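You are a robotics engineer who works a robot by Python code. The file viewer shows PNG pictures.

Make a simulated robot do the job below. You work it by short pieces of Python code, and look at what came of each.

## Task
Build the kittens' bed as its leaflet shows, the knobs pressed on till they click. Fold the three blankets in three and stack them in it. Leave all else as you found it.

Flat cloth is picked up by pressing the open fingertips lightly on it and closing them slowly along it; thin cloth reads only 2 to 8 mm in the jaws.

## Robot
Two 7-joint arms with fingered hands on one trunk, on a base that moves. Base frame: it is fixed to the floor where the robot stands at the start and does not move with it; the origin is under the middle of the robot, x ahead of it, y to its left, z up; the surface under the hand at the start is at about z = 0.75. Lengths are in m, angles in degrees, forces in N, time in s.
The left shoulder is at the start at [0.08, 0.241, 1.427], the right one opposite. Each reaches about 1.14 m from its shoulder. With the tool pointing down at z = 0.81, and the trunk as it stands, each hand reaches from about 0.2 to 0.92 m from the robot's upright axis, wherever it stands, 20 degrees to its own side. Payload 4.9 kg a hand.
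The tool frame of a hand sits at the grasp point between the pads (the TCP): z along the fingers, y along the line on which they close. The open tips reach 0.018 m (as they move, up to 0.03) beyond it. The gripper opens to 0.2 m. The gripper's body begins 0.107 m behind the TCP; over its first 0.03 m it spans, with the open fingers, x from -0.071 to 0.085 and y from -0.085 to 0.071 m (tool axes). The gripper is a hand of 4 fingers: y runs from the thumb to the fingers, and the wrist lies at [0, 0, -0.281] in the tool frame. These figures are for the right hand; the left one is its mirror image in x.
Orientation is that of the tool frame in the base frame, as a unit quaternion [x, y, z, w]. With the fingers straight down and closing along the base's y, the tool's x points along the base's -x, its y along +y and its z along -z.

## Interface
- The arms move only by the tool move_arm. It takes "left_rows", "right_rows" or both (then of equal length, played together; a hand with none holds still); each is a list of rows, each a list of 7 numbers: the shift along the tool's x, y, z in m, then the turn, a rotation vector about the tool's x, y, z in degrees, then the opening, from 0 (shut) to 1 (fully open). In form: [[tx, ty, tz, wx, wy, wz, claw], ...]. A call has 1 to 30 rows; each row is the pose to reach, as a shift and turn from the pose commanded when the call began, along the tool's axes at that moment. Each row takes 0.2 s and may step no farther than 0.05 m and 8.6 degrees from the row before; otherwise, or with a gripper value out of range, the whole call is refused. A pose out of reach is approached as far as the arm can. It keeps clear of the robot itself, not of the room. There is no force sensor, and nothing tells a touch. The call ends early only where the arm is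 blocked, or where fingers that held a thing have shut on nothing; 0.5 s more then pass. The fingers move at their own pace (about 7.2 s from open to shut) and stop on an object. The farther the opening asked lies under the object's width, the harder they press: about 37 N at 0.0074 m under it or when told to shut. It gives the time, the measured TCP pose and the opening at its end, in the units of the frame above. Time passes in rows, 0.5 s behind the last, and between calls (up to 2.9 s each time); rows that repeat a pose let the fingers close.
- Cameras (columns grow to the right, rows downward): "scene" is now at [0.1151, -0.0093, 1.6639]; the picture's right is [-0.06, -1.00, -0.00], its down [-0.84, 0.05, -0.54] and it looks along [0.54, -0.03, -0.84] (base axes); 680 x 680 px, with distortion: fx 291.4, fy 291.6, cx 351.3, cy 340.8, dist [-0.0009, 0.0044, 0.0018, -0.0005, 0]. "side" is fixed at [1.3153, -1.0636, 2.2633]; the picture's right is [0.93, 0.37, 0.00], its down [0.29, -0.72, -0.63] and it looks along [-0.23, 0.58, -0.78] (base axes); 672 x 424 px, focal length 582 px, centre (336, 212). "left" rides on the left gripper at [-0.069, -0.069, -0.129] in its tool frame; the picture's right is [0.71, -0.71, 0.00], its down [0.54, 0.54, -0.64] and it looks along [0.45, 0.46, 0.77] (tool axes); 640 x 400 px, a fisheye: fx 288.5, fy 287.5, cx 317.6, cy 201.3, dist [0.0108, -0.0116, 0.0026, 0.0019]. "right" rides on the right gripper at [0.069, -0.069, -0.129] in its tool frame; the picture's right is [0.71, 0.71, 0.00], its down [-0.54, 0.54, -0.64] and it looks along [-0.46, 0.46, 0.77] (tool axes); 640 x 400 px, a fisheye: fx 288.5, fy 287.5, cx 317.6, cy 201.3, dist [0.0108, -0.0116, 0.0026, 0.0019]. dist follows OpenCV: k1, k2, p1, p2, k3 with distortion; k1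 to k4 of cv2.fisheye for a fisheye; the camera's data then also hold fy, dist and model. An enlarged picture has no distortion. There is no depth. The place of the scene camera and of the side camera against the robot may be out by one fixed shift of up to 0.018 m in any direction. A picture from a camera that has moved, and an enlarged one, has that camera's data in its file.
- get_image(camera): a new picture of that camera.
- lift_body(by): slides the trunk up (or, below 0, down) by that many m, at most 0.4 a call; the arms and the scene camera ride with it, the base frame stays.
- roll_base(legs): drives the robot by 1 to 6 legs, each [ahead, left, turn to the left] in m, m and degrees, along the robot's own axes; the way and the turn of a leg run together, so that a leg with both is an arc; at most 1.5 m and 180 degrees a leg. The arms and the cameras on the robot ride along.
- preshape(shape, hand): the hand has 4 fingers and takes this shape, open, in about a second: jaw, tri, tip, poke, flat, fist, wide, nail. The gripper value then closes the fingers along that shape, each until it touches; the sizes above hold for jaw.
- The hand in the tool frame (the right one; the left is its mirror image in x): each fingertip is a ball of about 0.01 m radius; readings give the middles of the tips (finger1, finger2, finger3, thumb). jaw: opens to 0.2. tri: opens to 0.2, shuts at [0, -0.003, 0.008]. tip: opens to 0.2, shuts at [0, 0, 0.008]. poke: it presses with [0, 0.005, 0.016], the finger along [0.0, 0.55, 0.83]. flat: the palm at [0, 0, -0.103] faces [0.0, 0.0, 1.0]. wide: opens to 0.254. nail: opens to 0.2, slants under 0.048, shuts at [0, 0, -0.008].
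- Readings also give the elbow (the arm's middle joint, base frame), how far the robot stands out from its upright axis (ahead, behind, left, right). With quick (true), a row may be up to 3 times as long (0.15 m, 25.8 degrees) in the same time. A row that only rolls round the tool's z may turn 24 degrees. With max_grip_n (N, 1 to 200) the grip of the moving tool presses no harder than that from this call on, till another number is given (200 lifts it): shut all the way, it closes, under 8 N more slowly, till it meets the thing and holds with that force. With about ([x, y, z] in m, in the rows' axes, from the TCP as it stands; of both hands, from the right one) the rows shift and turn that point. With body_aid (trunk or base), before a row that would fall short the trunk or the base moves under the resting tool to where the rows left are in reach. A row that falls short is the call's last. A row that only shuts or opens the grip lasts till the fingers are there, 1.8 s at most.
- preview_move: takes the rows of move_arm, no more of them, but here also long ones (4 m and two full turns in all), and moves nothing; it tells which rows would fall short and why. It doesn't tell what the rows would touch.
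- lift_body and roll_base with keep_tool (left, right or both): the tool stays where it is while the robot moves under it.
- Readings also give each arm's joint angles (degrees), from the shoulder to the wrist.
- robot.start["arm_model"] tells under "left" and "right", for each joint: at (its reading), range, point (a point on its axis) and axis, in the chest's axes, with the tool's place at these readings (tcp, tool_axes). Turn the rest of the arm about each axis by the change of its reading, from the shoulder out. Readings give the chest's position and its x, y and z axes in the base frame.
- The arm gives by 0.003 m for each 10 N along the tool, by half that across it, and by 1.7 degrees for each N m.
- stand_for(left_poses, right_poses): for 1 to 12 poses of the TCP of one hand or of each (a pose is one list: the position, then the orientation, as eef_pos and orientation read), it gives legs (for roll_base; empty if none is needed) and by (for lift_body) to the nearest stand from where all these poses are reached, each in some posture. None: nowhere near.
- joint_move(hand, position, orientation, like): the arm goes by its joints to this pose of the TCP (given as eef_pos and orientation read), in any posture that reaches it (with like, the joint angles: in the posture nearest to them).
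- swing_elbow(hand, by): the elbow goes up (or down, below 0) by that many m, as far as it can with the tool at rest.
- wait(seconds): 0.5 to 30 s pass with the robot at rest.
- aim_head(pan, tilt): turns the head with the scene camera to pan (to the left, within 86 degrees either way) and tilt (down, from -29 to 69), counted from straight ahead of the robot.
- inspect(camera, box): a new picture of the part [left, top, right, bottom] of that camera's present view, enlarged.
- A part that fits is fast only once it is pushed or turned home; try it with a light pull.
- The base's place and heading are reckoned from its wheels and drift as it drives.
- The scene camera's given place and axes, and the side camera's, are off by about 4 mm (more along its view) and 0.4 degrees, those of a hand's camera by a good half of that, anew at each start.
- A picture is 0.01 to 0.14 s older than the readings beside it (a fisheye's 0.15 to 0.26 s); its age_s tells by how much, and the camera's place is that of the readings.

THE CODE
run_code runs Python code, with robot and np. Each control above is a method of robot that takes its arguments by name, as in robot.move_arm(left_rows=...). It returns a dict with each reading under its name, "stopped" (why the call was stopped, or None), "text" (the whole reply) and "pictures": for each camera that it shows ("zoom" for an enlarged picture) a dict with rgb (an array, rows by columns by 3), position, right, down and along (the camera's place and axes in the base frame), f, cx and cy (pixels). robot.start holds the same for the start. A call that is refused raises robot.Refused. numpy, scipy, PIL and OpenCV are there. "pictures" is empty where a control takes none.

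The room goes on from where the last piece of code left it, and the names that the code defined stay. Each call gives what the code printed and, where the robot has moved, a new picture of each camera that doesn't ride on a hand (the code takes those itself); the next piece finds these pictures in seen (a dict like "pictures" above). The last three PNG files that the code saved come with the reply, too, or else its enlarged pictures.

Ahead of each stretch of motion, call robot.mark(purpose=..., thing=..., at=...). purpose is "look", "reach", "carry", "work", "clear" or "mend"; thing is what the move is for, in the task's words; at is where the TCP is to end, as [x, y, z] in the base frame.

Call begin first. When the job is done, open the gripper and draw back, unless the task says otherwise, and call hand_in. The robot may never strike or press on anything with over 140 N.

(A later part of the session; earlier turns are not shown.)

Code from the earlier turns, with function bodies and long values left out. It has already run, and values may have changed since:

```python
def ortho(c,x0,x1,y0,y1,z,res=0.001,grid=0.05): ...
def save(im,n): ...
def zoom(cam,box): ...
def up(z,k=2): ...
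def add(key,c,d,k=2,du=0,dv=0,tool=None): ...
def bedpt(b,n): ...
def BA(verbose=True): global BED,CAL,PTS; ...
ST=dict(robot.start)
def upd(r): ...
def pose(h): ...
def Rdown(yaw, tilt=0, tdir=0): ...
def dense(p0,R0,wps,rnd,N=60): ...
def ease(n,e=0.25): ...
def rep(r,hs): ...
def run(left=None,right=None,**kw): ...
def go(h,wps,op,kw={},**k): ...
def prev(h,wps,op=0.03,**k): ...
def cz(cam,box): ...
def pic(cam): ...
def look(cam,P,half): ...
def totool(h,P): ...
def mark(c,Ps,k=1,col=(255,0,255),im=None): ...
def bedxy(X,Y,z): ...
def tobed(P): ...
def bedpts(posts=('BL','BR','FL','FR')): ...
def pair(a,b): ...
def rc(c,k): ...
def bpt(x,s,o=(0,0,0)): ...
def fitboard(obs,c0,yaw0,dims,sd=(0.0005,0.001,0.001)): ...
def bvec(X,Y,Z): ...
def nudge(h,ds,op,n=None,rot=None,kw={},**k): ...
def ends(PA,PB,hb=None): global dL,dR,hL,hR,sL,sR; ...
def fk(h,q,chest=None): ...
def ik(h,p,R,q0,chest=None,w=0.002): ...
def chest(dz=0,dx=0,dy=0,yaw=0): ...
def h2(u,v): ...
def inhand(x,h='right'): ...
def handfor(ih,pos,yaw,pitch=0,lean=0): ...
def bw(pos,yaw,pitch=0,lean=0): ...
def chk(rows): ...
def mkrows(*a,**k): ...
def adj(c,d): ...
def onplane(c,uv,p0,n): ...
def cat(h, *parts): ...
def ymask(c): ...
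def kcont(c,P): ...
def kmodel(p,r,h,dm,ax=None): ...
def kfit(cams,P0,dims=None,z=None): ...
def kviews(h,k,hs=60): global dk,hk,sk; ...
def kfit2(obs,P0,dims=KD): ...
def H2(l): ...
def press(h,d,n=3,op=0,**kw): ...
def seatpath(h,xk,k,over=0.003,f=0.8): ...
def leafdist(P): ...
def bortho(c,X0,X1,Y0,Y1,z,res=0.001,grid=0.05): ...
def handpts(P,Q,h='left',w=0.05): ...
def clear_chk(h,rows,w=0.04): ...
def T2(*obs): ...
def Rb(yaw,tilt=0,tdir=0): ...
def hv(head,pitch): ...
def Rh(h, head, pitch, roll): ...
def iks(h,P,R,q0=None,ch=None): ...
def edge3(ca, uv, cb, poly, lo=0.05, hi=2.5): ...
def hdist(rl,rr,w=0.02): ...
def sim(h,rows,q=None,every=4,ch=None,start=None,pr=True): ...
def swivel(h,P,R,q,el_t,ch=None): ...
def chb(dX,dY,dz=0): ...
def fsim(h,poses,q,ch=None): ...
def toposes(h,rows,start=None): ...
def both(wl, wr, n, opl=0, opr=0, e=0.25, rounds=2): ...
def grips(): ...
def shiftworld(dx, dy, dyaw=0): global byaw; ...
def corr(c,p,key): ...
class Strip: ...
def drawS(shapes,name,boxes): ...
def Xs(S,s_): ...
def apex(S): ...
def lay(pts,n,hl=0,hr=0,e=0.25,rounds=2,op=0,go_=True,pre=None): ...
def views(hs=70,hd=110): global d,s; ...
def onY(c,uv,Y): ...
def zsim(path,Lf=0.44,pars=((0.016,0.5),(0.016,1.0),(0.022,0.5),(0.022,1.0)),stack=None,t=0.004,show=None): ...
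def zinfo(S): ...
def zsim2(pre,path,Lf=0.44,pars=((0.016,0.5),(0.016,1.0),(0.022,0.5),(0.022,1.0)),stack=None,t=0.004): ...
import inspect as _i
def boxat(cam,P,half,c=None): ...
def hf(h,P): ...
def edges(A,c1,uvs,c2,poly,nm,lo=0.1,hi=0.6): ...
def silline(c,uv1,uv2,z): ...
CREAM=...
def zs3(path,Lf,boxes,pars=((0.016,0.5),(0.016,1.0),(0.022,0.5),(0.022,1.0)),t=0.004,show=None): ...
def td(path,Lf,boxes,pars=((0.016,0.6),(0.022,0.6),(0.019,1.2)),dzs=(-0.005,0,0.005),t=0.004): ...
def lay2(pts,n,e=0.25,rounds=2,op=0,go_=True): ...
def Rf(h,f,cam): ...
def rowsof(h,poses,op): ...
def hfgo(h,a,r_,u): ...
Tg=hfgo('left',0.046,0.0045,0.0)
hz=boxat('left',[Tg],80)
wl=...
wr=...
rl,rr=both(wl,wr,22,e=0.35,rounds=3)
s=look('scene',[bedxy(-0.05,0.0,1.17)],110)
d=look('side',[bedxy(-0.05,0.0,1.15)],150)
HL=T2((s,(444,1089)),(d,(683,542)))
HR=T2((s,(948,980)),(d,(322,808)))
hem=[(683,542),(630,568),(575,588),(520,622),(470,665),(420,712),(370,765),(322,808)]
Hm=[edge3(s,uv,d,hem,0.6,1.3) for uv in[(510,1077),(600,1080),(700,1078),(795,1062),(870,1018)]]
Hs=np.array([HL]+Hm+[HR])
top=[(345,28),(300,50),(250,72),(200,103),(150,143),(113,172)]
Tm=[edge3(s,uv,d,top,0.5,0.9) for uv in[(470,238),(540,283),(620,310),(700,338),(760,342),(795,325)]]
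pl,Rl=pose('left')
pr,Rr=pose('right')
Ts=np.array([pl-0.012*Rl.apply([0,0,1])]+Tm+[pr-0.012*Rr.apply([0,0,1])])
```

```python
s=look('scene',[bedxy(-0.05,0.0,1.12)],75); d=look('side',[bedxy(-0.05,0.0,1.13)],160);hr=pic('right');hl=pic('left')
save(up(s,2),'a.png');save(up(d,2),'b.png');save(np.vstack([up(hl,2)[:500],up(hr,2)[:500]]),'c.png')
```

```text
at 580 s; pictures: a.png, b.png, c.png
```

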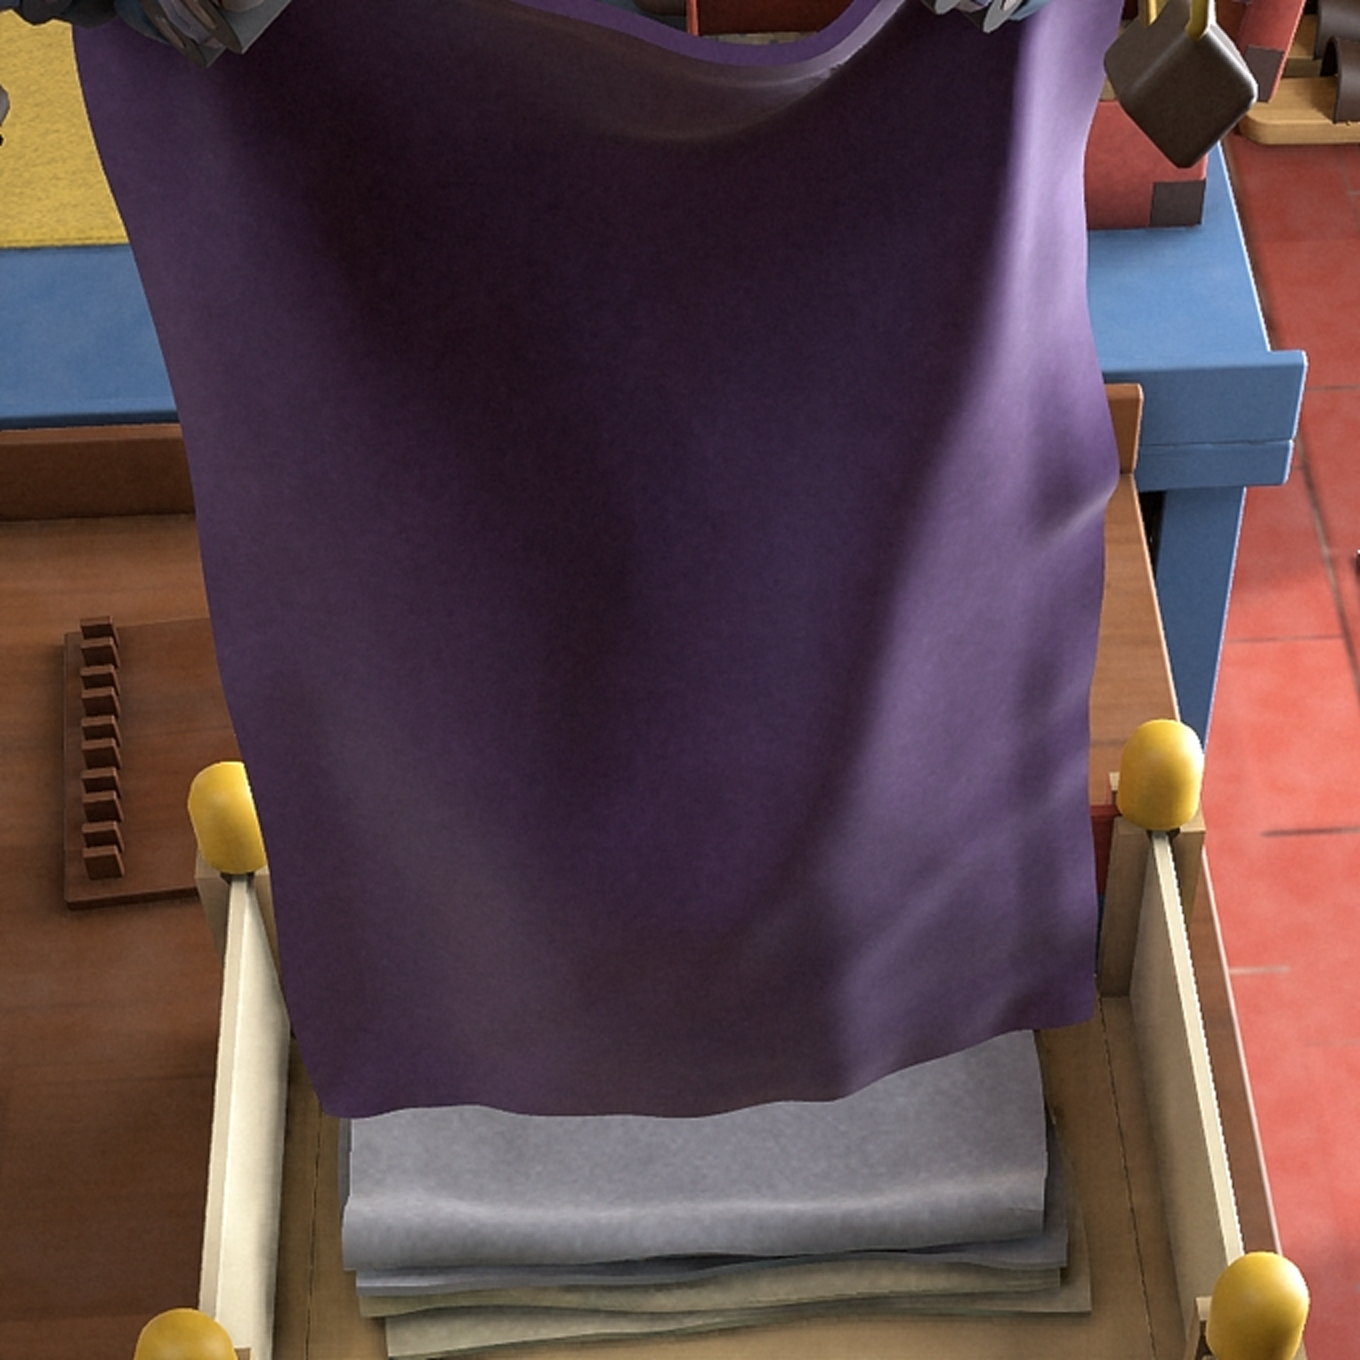

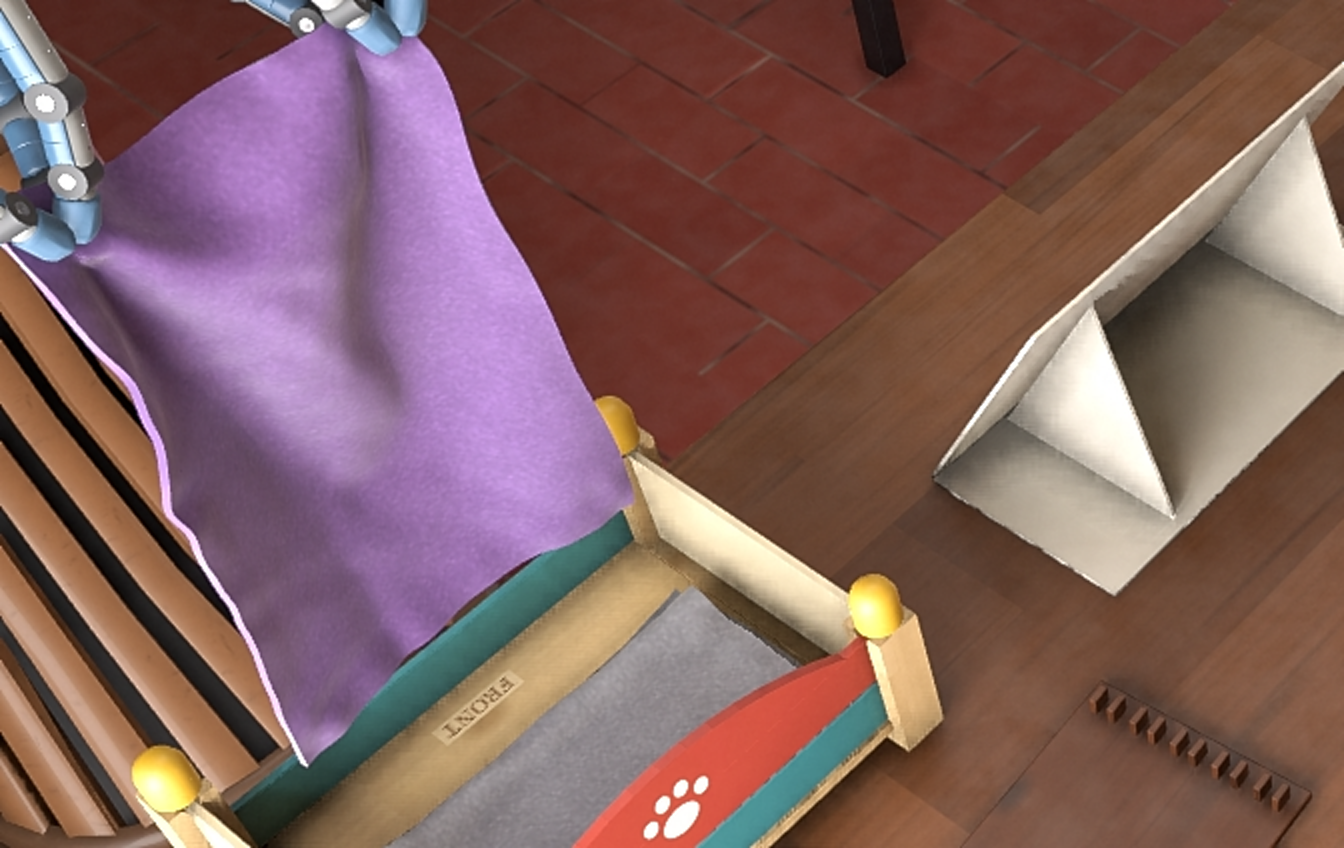

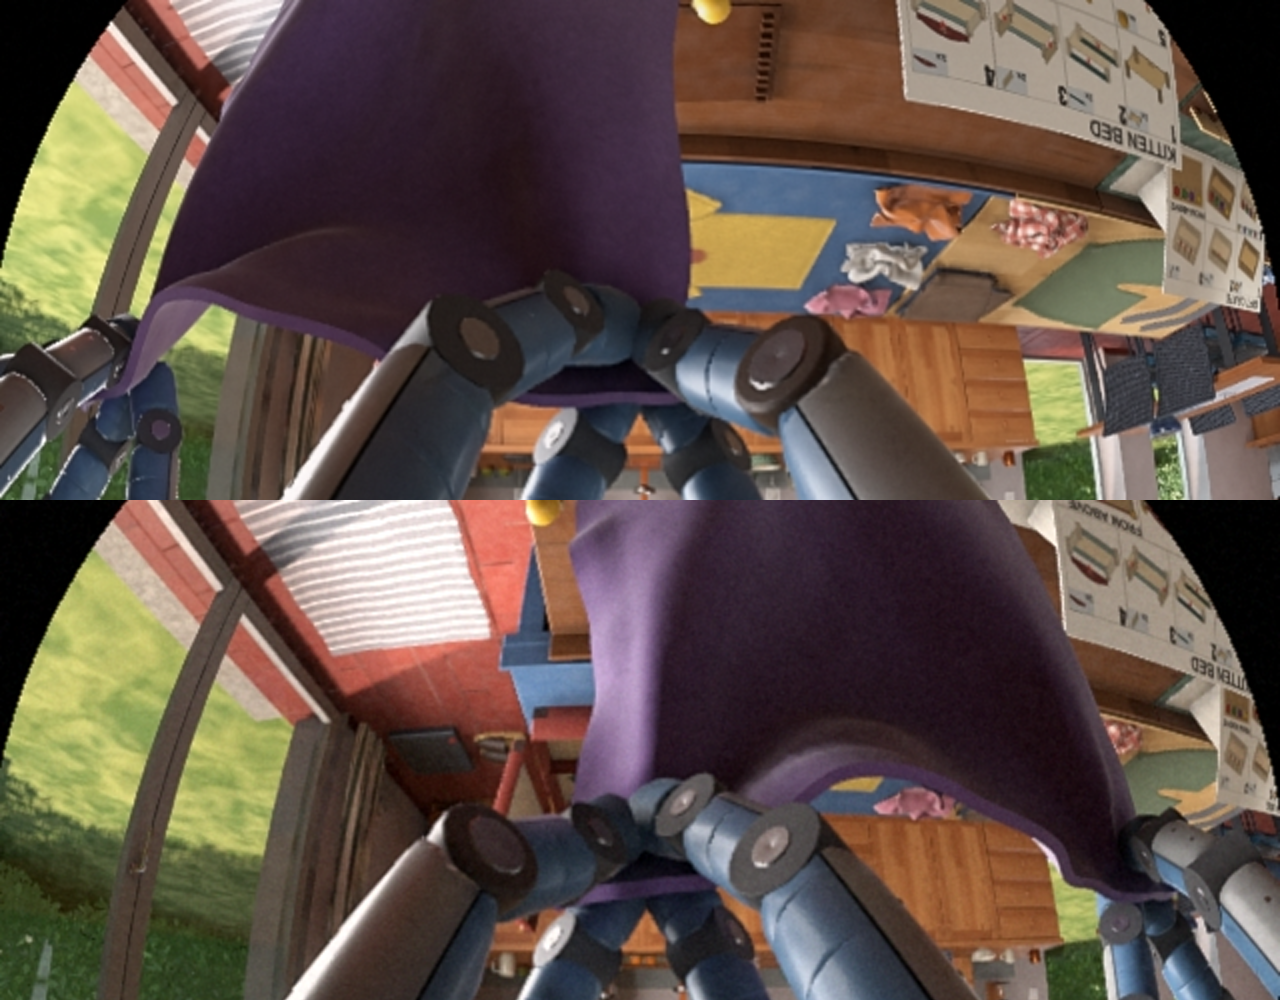

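```python
s=look('scene',[bedxy(-0.02,0.0,0.82)],58); d=look('side',[bedxy(0.0,0.05,0.82)],75)
def ovl(c,prof,Ys,k=2):
    im=up(c,k)
    for Y in Ys: im=mark(c,[bedxy(x,Y,z) for x,z in prof],k,im=im)
    return im
th=np.radians(np.arange(0,360,20))
prof=[(-0.036+0.012*np.cos(t),0.814+0.012*np.sin(t)) for t in th]+[(x,0.778) for x in np.arange(-0.13,-0.05,0.01)]
save(ovl(s,prof,[0.148,-0.122]),'a.png');save(ovl(d,prof,[0.148,-0.122]),'b.png');save(up(d,2),'c.png')
```

```text
at 580 s; pictures: a.png, b.png, c.png
```

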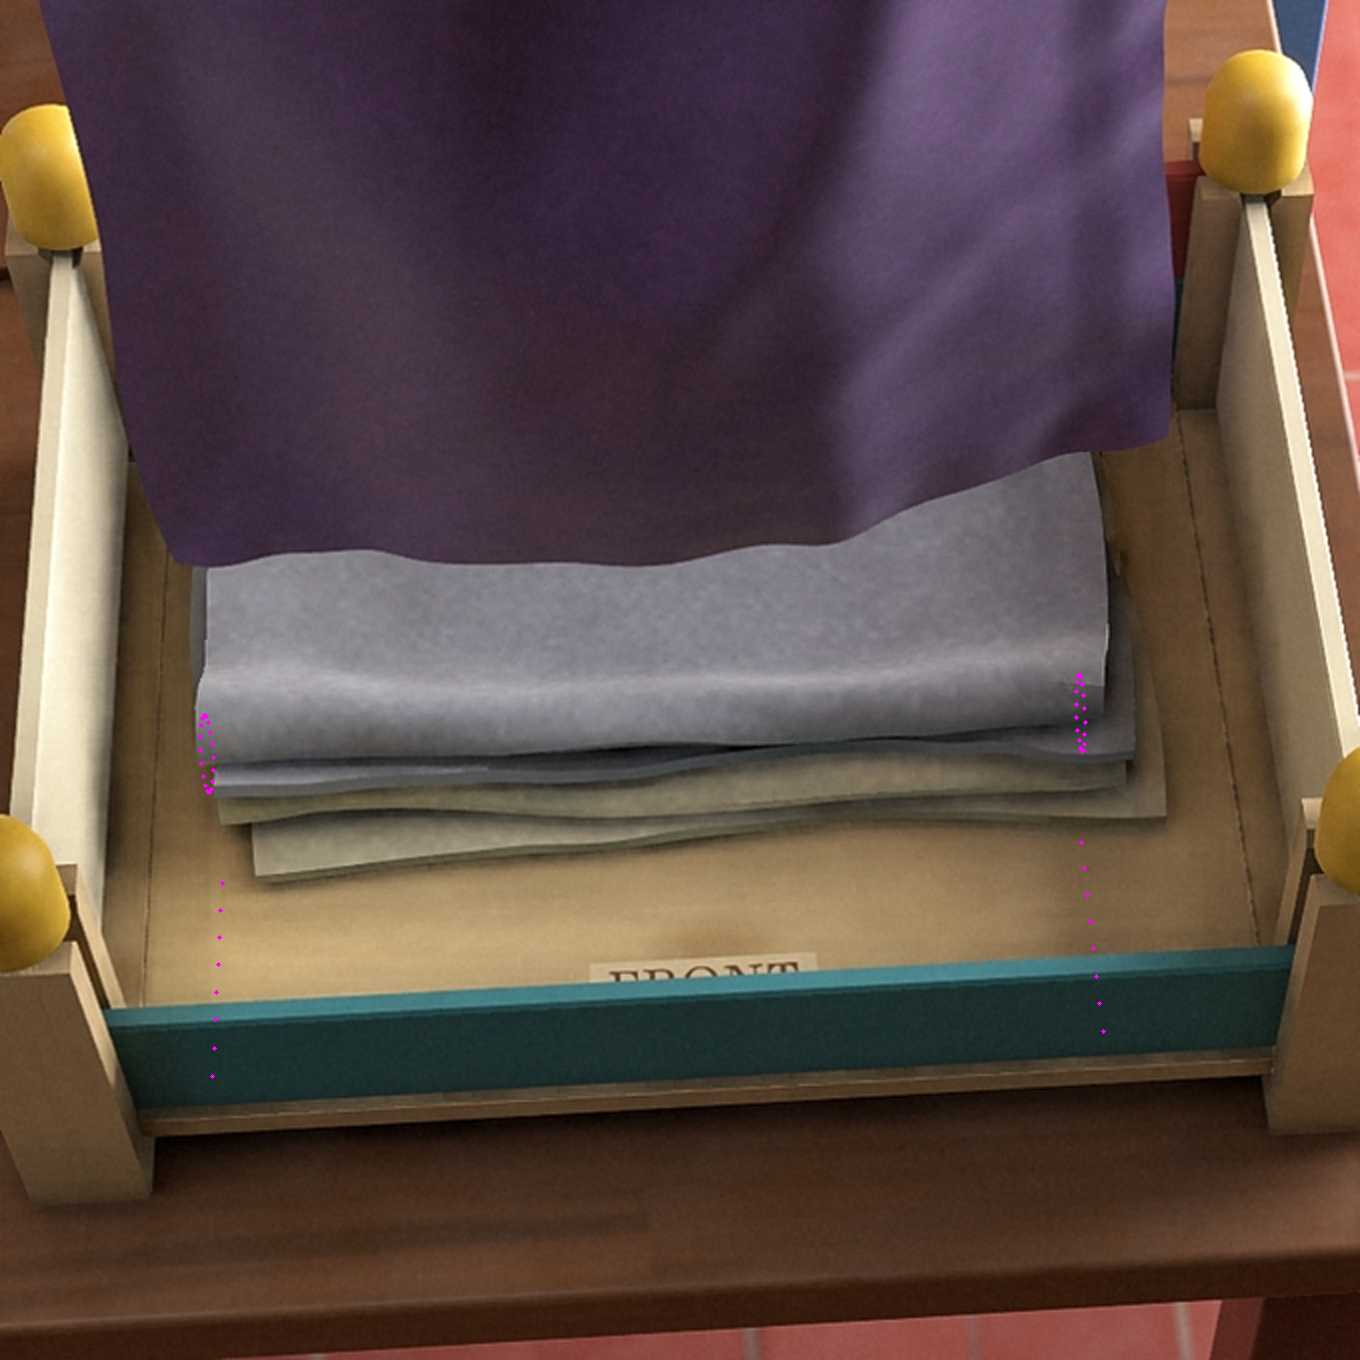

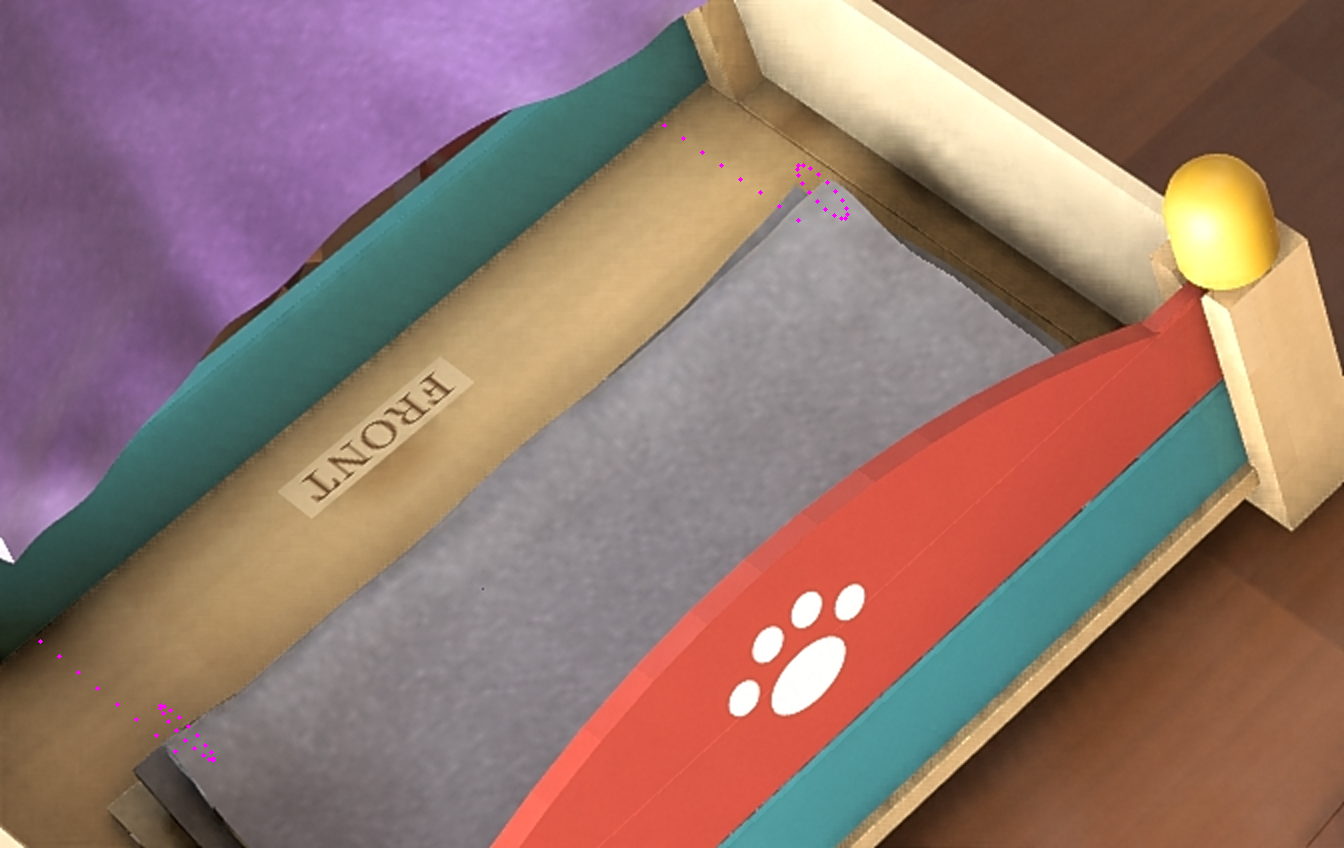

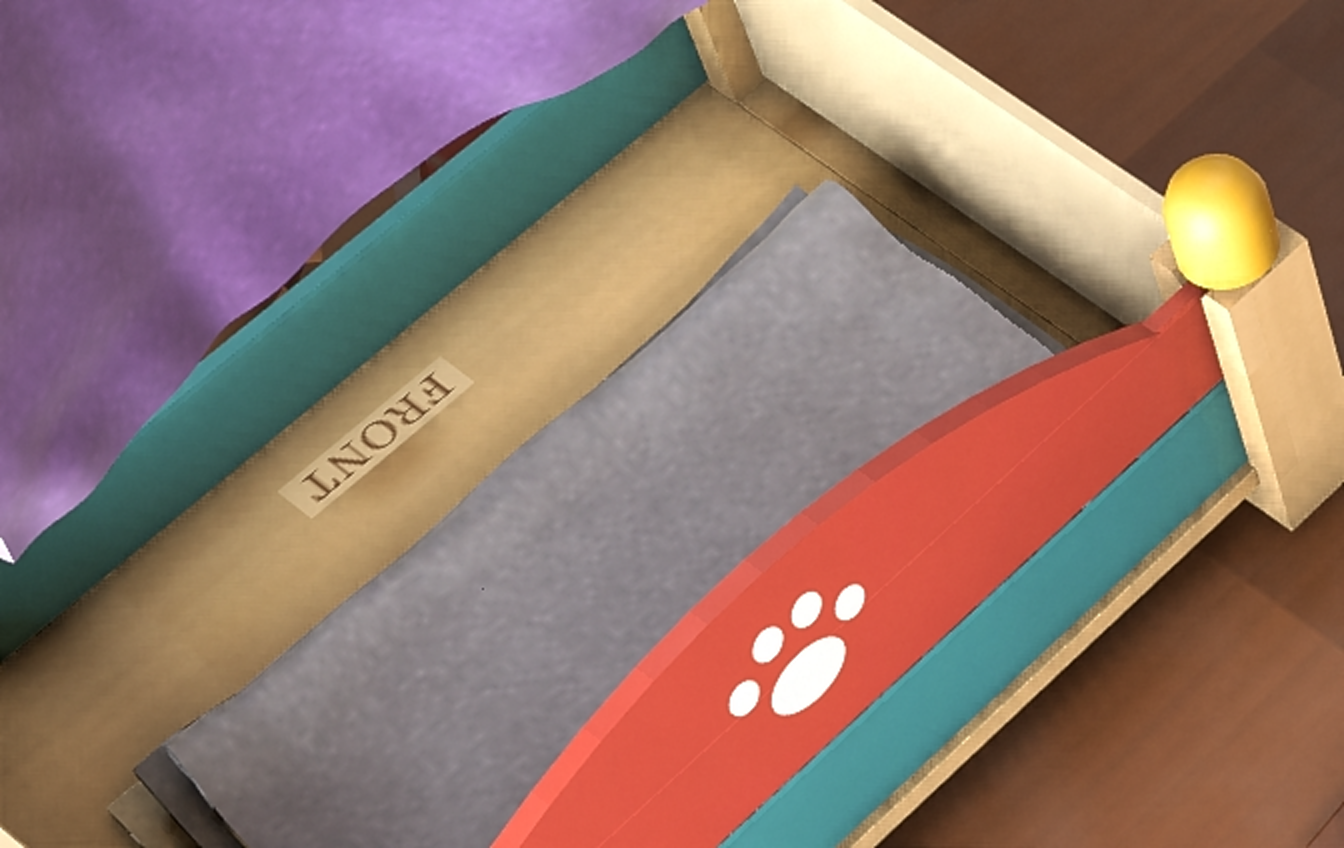

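```python
T2((s,(215,790)),(d,(798,187)));T2((s,(1135,757)),(d,(133,770)));T2((s,(256,877)),(d,(798,215)));T2((s,(1167,816)),(d,(108,808)))
for uv in[(180,765),(198,788),(218,815),(243,846)]: edge3(d,uv,s,[(1102,720),(1105,690),(1109,630),(1106,560),(1098,500),(1090,455)],1.5,2.1)
for uv in[(845,188),(875,215),(900,240),(940,268),(1000,310)]: edge3(d,uv,s,[(197,720),(203,675),(207,630),(207,570),(212,450)],1.5,2.2)
for Y,us,ud in[(0.13,(260,762),(790,212)),(0.0,(680,745),(500,467)),(-0.1,(1000,730),(250,686))]:
    print(Y,'scene lower tangent',onY(s,us,Y) if abs(Y)>0.05 else '', )
GRAY=CREAM+[(-0.047,-0.02,0.76,0.806,0.002),(-0.037,0.003,0.76,0.827,0.012),(-0.02,0.04,0.76,0.818,0.01),(-0.02,0.09,0.76,0.812,0.005),(0.045,0.093,0.76,0.822,0.01)]
import time;t0=time.time()
gp=[(-0.075,1.265,-55),(-0.09,1.256,-55),(-0.087,1.246,-55),(-0.005,1.240,-55),(0.02,1.214,-55),(0.04,1.19,-57),(0.09,1.121,-65),(0.084,1.089,-68),(-0.066,0.978,-78),(-0.069,0.948,-80),(-0.054,0.922,-82),(0.016,0.888,-84),(0.064,0.847,-83)]
zs3(gp,0.445,CREAM,pars=((0.016,0.6),(0.016,1.2),(0.02,0.6),(0.02,1.2)));print(time.time()-t0)
```

```text
[[-0.0469  0.1458  0.81  ]] [array([-1., -1.]), array([-1., -0.])]
[[-0.0463 -0.1389  0.8034]] [array([-0., -1.]), array([ 0., -1.])]
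[[-0.0588  0.1423  0.7813]] [array([-18.,  -4.]), array([-12.,  11.])]
[[-0.0558 -0.1494  0.7839]] [array([-0., -1.]), array([ 0., -1.])]
[-0.032 -0.13   0.809] 0.2
[-0.02  -0.132  0.809] 0.2
[-0.011 -0.133  0.804] 0.1
[ 0.004 -0.136  0.803] 0.1
[-0.017  0.147  0.833] 0.2
[-0.006  0.148  0.824] 0.2
[-0.     0.151  0.812] 0.2
[0.02  0.15  0.813] 0.2
[0.046 0.152 0.809] 0.2
0.13 scene lower tangent [-0.04674707  0.13        0.82317102]
0.0 scene lower tangent 
-0.1 scene lower tangent [-0.01589119 -0.1         0.77916819]
0.016 0.6 end -0.049 | fold1 s 0.155 X 0.099 | fold2 s 0.305 X -0.044 | top 0.824 ['-0.083', '-0.087', '-0.048', '-0.049', '-0.049']
0.016 1.2 end -0.050 | fold1 s 0.165 X 0.106 | fold2 s 0.315 X -0.037 | top 0.824 ['-0.083', '-0.087', '-0.048', '-0.050', '-0.050']
0.02 0.6 end -0.050 | fold1 s 0.150 X 0.093 | fold2 s 0.300 X -0.046 | top 0.827 ['-0.082', '-0.086', '-0.048', '-0.050', '-0.050']
0.02 1.2 end -0.050 | fold1 s 0.150 X 0.095 | fold2 s 0.305 X -0.045 | top 0.827 ['-0.082', '-0.086', '-0.048', '-0.050', '-0.050']
12.297705888748169
at 580 s; pictures: a.png
```

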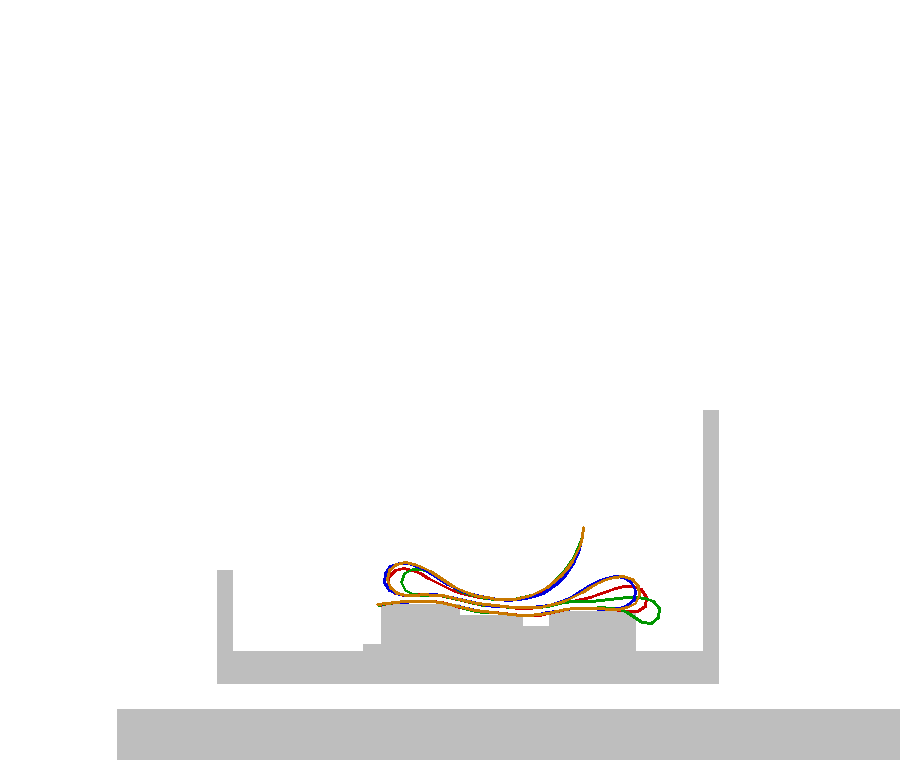

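```python
def gbox(zb,zm=0.81): return CREAM+[(-0.047,-0.02,0.76,0.807,0.002),(-0.037,0.0,0.76,zb,0.011),(-0.02,0.09,0.76,zm,0.005),(0.05,0.095,0.76,zm+0.009,0.01)]
pp=[(-0.07,1.30,-55),(-0.085,1.275,-55),(-0.082,1.263,-55),(-0.005,1.257,-55),(0.02,1.231,-55),(0.04,1.206,-57),(0.086,1.138,-65),(0.078,1.106,-68),(-0.066,0.996,-78),(-0.069,0.964,-80),(-0.054,0.938,-82),(0.016,0.903,-84),(0.064,0.862,-83)]
for Lf,zb in[(0.458,0.832),(0.42,0.814)]:
    print(Lf);zs3(pp,Lf,gbox(zb),pars=((0.015,0.6),(0.019,1.0)))
print(0.44);zs3(pp,0.44,gbox(0.825),pars=((0.015,0.6),(0.015,1.2),(0.019,0.6),(0.019,1.2)))
```

```text
0.458
0.015 0.6 end -0.056 | fold1 s 0.164 X 0.065 | fold2 s 0.319 X -0.058 | top 0.842 ['-0.080', '-0.082', '-0.049', '-0.054', '-0.054']
0.019 1.0 end -0.055 | fold1 s 0.169 X 0.068 | fold2 s 0.324 X -0.057 | top 0.843 ['-0.080', '-0.082', '-0.049', '-0.054', '-0.054']
0.42
0.015 0.6 end 0.011 | fold1 s 0.135 X 0.113 | fold2 s 0.295 X -0.030 | top 0.830 ['-0.081', '-0.082', '-0.011', '0.011', '0.011']
0.019 1.0 end 0.011 | fold1 s 0.135 X 0.117 | fold2 s 0.295 X -0.026 | top 0.833 ['-0.080', '-0.082', '-0.010', '0.012', '0.011']
0.44
0.015 0.6 end -0.047 | fold1 s 0.145 X 0.080 | fold2 s 0.300 X -0.057 | top 0.836 ['-0.080', '-0.082', '-0.037', '-0.046', '-0.047']
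0.015 1.2 end -0.040 | fold1 s 0.160 X 0.107 | fold2 s 0.310 X -0.031 | top 0.844 ['-0.080', '-0.082', '-0.038', '-0.040', '-0.040']
0.019 0.6 end -0.049 | fold1 s 0.140 X 0.075 | fold2 s 0.300 X -0.058 | top 0.838 ['-0.080', '-0.082', '-0.037', '-0.047', '-0.050']
0.019 1.2 end -0.040 | fold1 s 0.140 X 0.090 | fold2 s 0.300 X -0.053 | top 0.841 ['-0.080', '-0.082', '-0.038', '-0.041', '-0.041']
at 580 s; pictures: a.png
```

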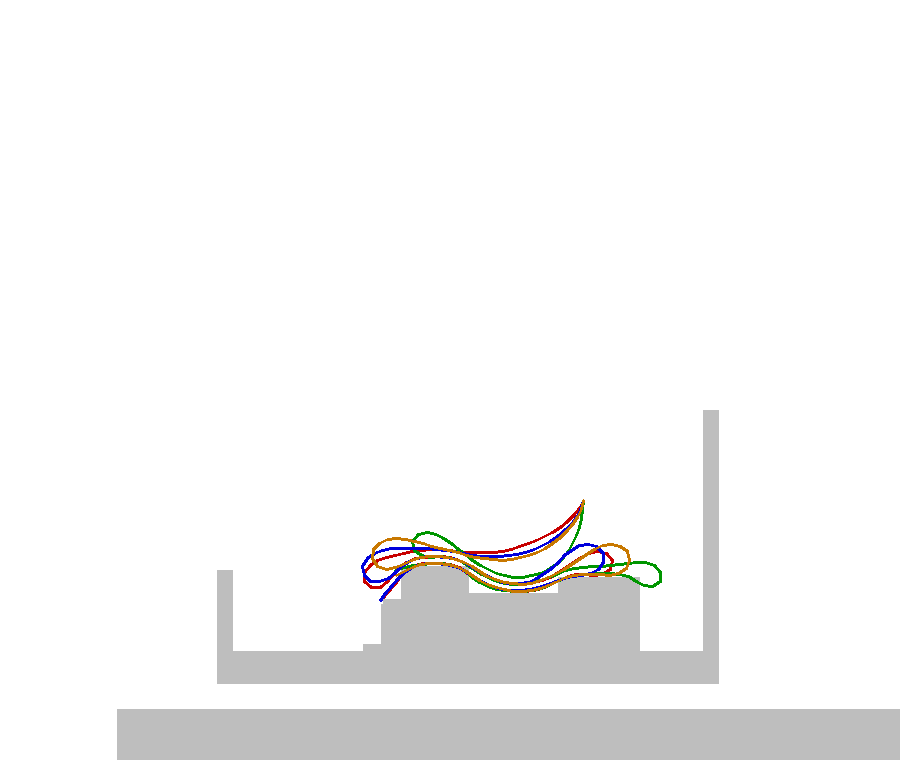

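```python
YL,YR,DL=0.117,-0.104,-0.005
robot.mark(purpose='work',thing='purple blanket',at=list(map(float,bedxy(-0.078,YL,1.295))))
lay2([(-0.078,1.29,-55)],8,e=0.45,rounds=0)
s=look('scene',[bedxy(-0.05,0.0,1.08)],100); d=look('side',[bedxy(-0.05,0.0,1.06)],160)
save(up(s,2),'a.png');save(up(d,2),'b.png')
```

```text
step 0.015 0.1
step 0.018 0.0
hands gap 0.043 tcp dist 0.207 0.221 0.221
left err 0.0 [ 41.  90. -76. 123.  63. -96.  32.] [ 42.  89. -78. 124.  61. -95.  32.]
right err 0.0 [ 41.  95. -80. 123.  65. -90.  36.] [ 42.  94. -82. 124.  63. -89.  37.]
t 581.8 stopped None
left [ 0.3789 -0.2663  1.2956] yaw -155.73 z [ 0.559 -0.148 -0.816] w 0.0 J [42.6, 88.8, -77.8, 125.0, 60.6, -94.8, 33.1] el [0.231, 0.183, 1.446]
right [ 0.3207 -0.479   1.2853] yaw -54.60 z [ 0.554 -0.147 -0.819] w 0.0 J [41.6, 93.6, -82.1, 124.5, 62.5, -89.6, 37.3] el [-0.033, -0.802, 1.481]
[[-0.0776  0.117   1.2956]] [[-0.0778 -0.1035  1.2853]]
at 582 s; pictures: scene, side, a.png, b.png
```

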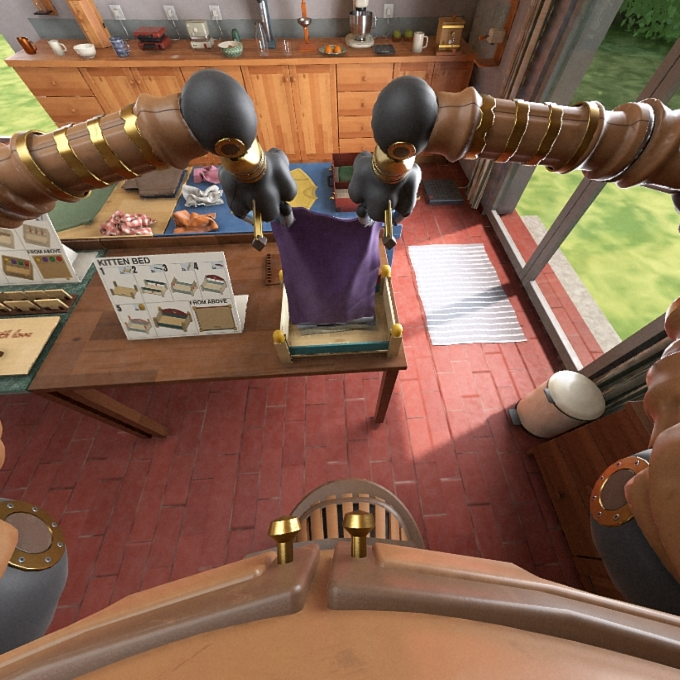

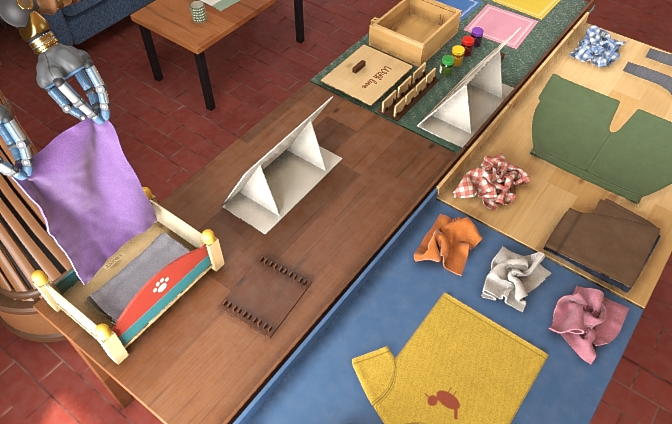

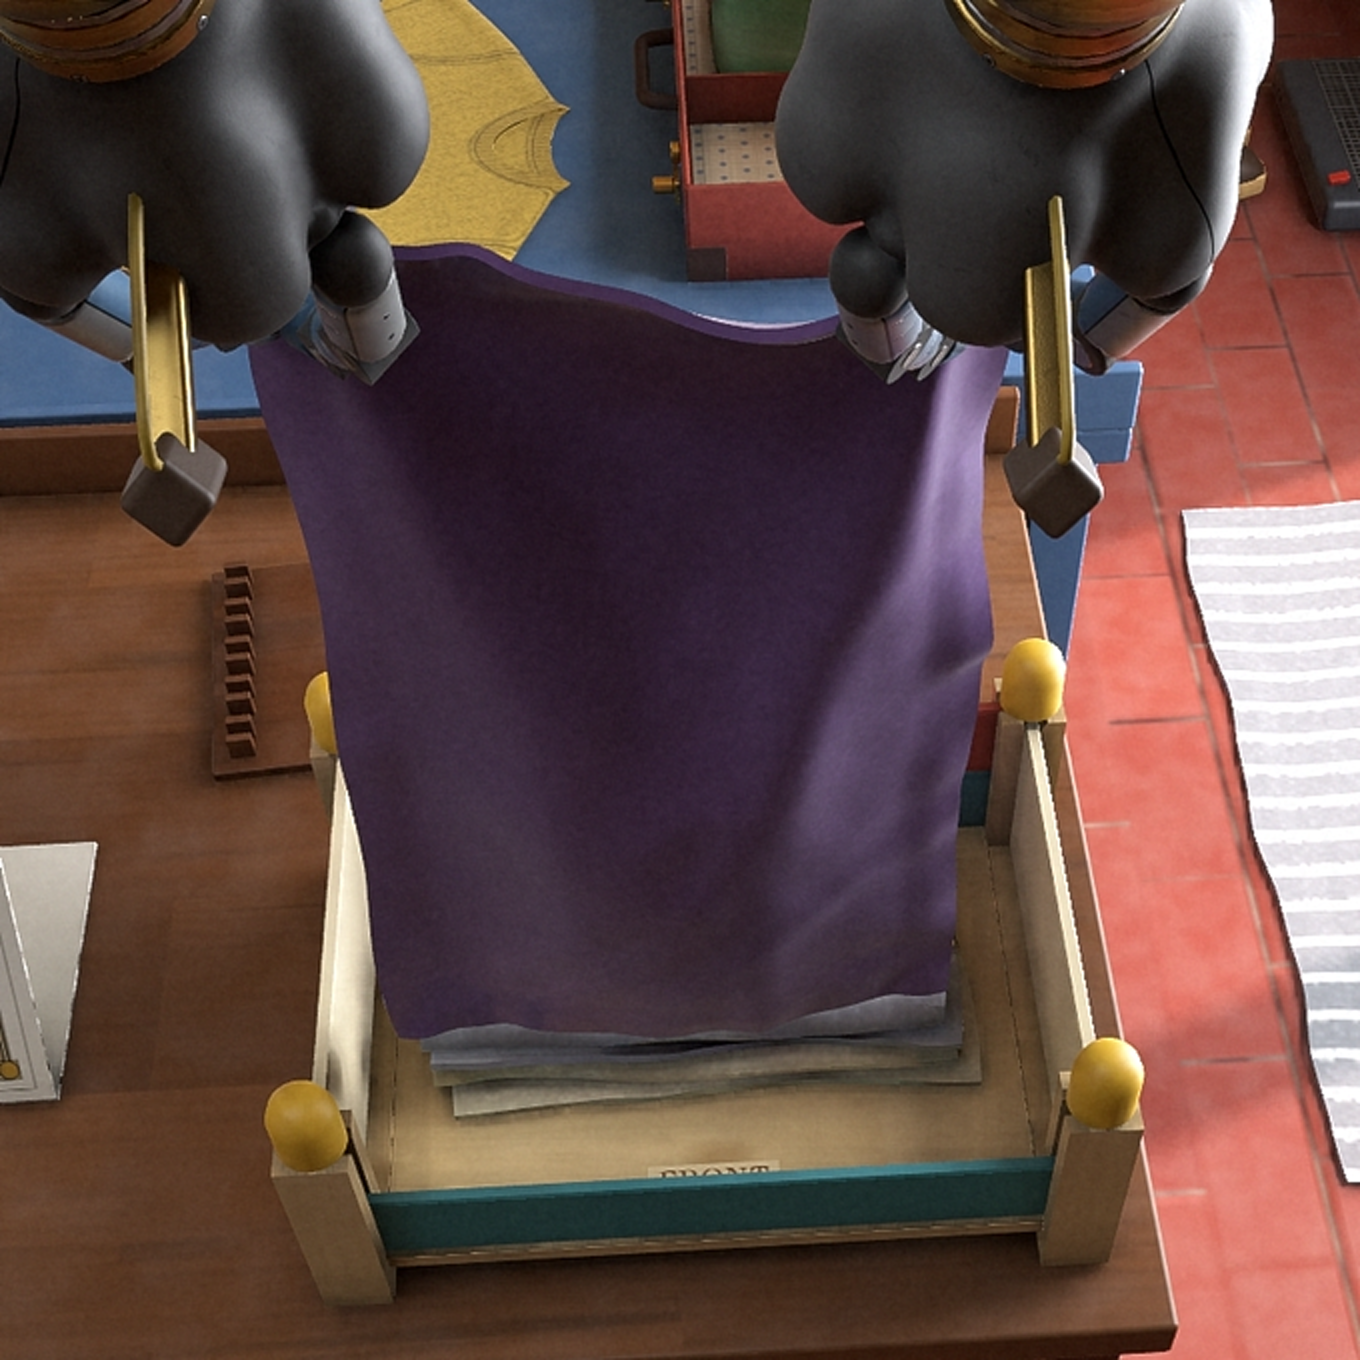

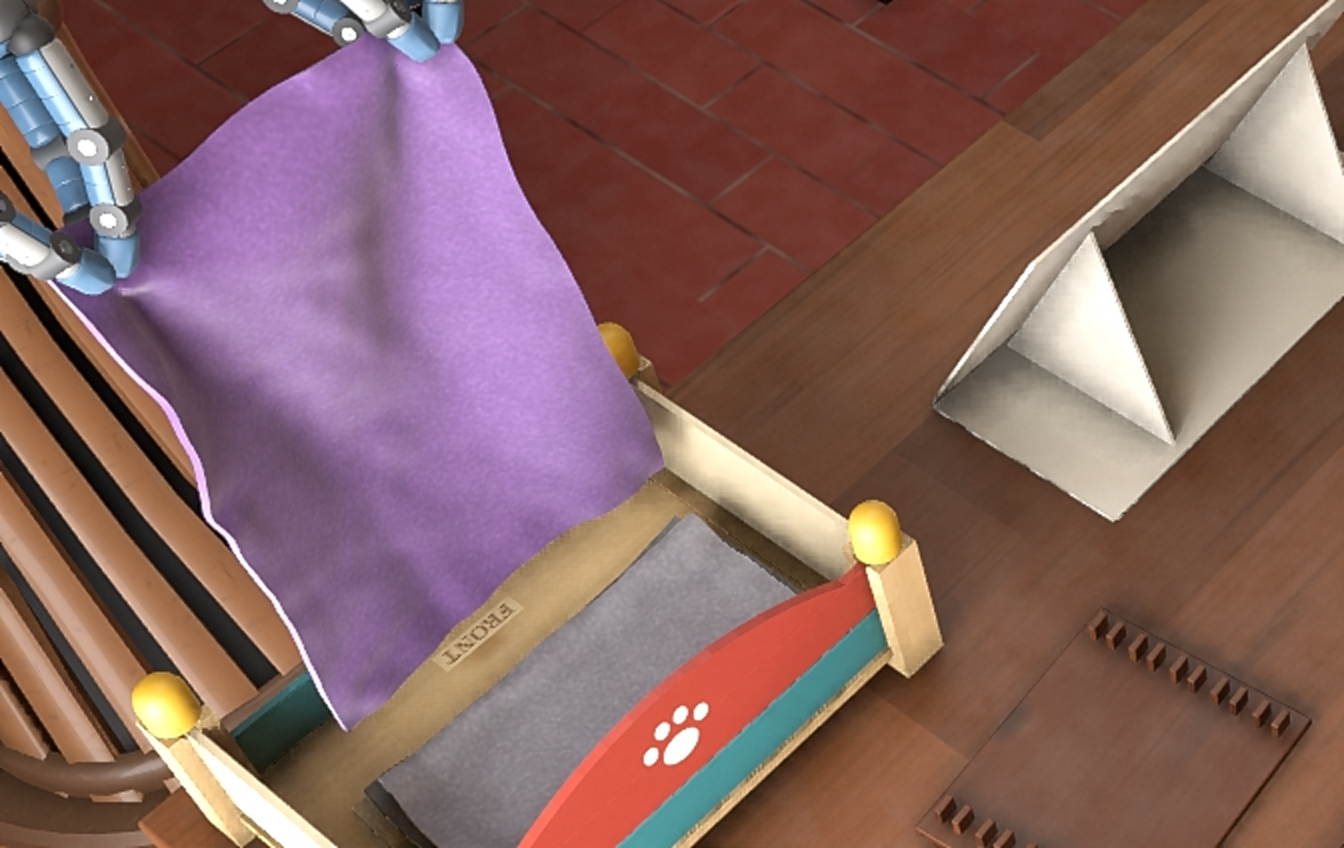

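```python
s2=look('scene',[bedxy(-0.05,0.0,1.08)],100); d2=look('side',[bedxy(-0.05,0.0,1.06)],160)
HL=T2((s,(401,1036)),(d,(664,466)));HR=T2((s,(945,991)),(d,(345,729)))
hem=[(664,466),(615,510),(565,535),(510,580),(460,630),(420,665),(385,700),(345,729)]
Hm=[edge3(s,uv,d,hem,0.6,1.3) for uv in[(470,1025),(560,1031),(670,1036),(770,1027),(870,998)]]
save(up(s2,2),'a.png');save(up(d2,2),'b.png')
```

```text
[[-0.0569  0.155   0.8524]] [array([-2., -1.]), array([-1.,  0.])]
[[-0.0515 -0.1258  0.8612]] [array([ 2., -0.]), array([ 1., -1.])]
[-0.054  0.119  0.854] 0.1
[-0.062  0.073  0.857] 0.2
[-0.066  0.017  0.853] 0.6
[-0.061 -0.034  0.851] 0.3
[-0.052 -0.086  0.859] 0.4
at 583 s; pictures: a.png, b.png
```

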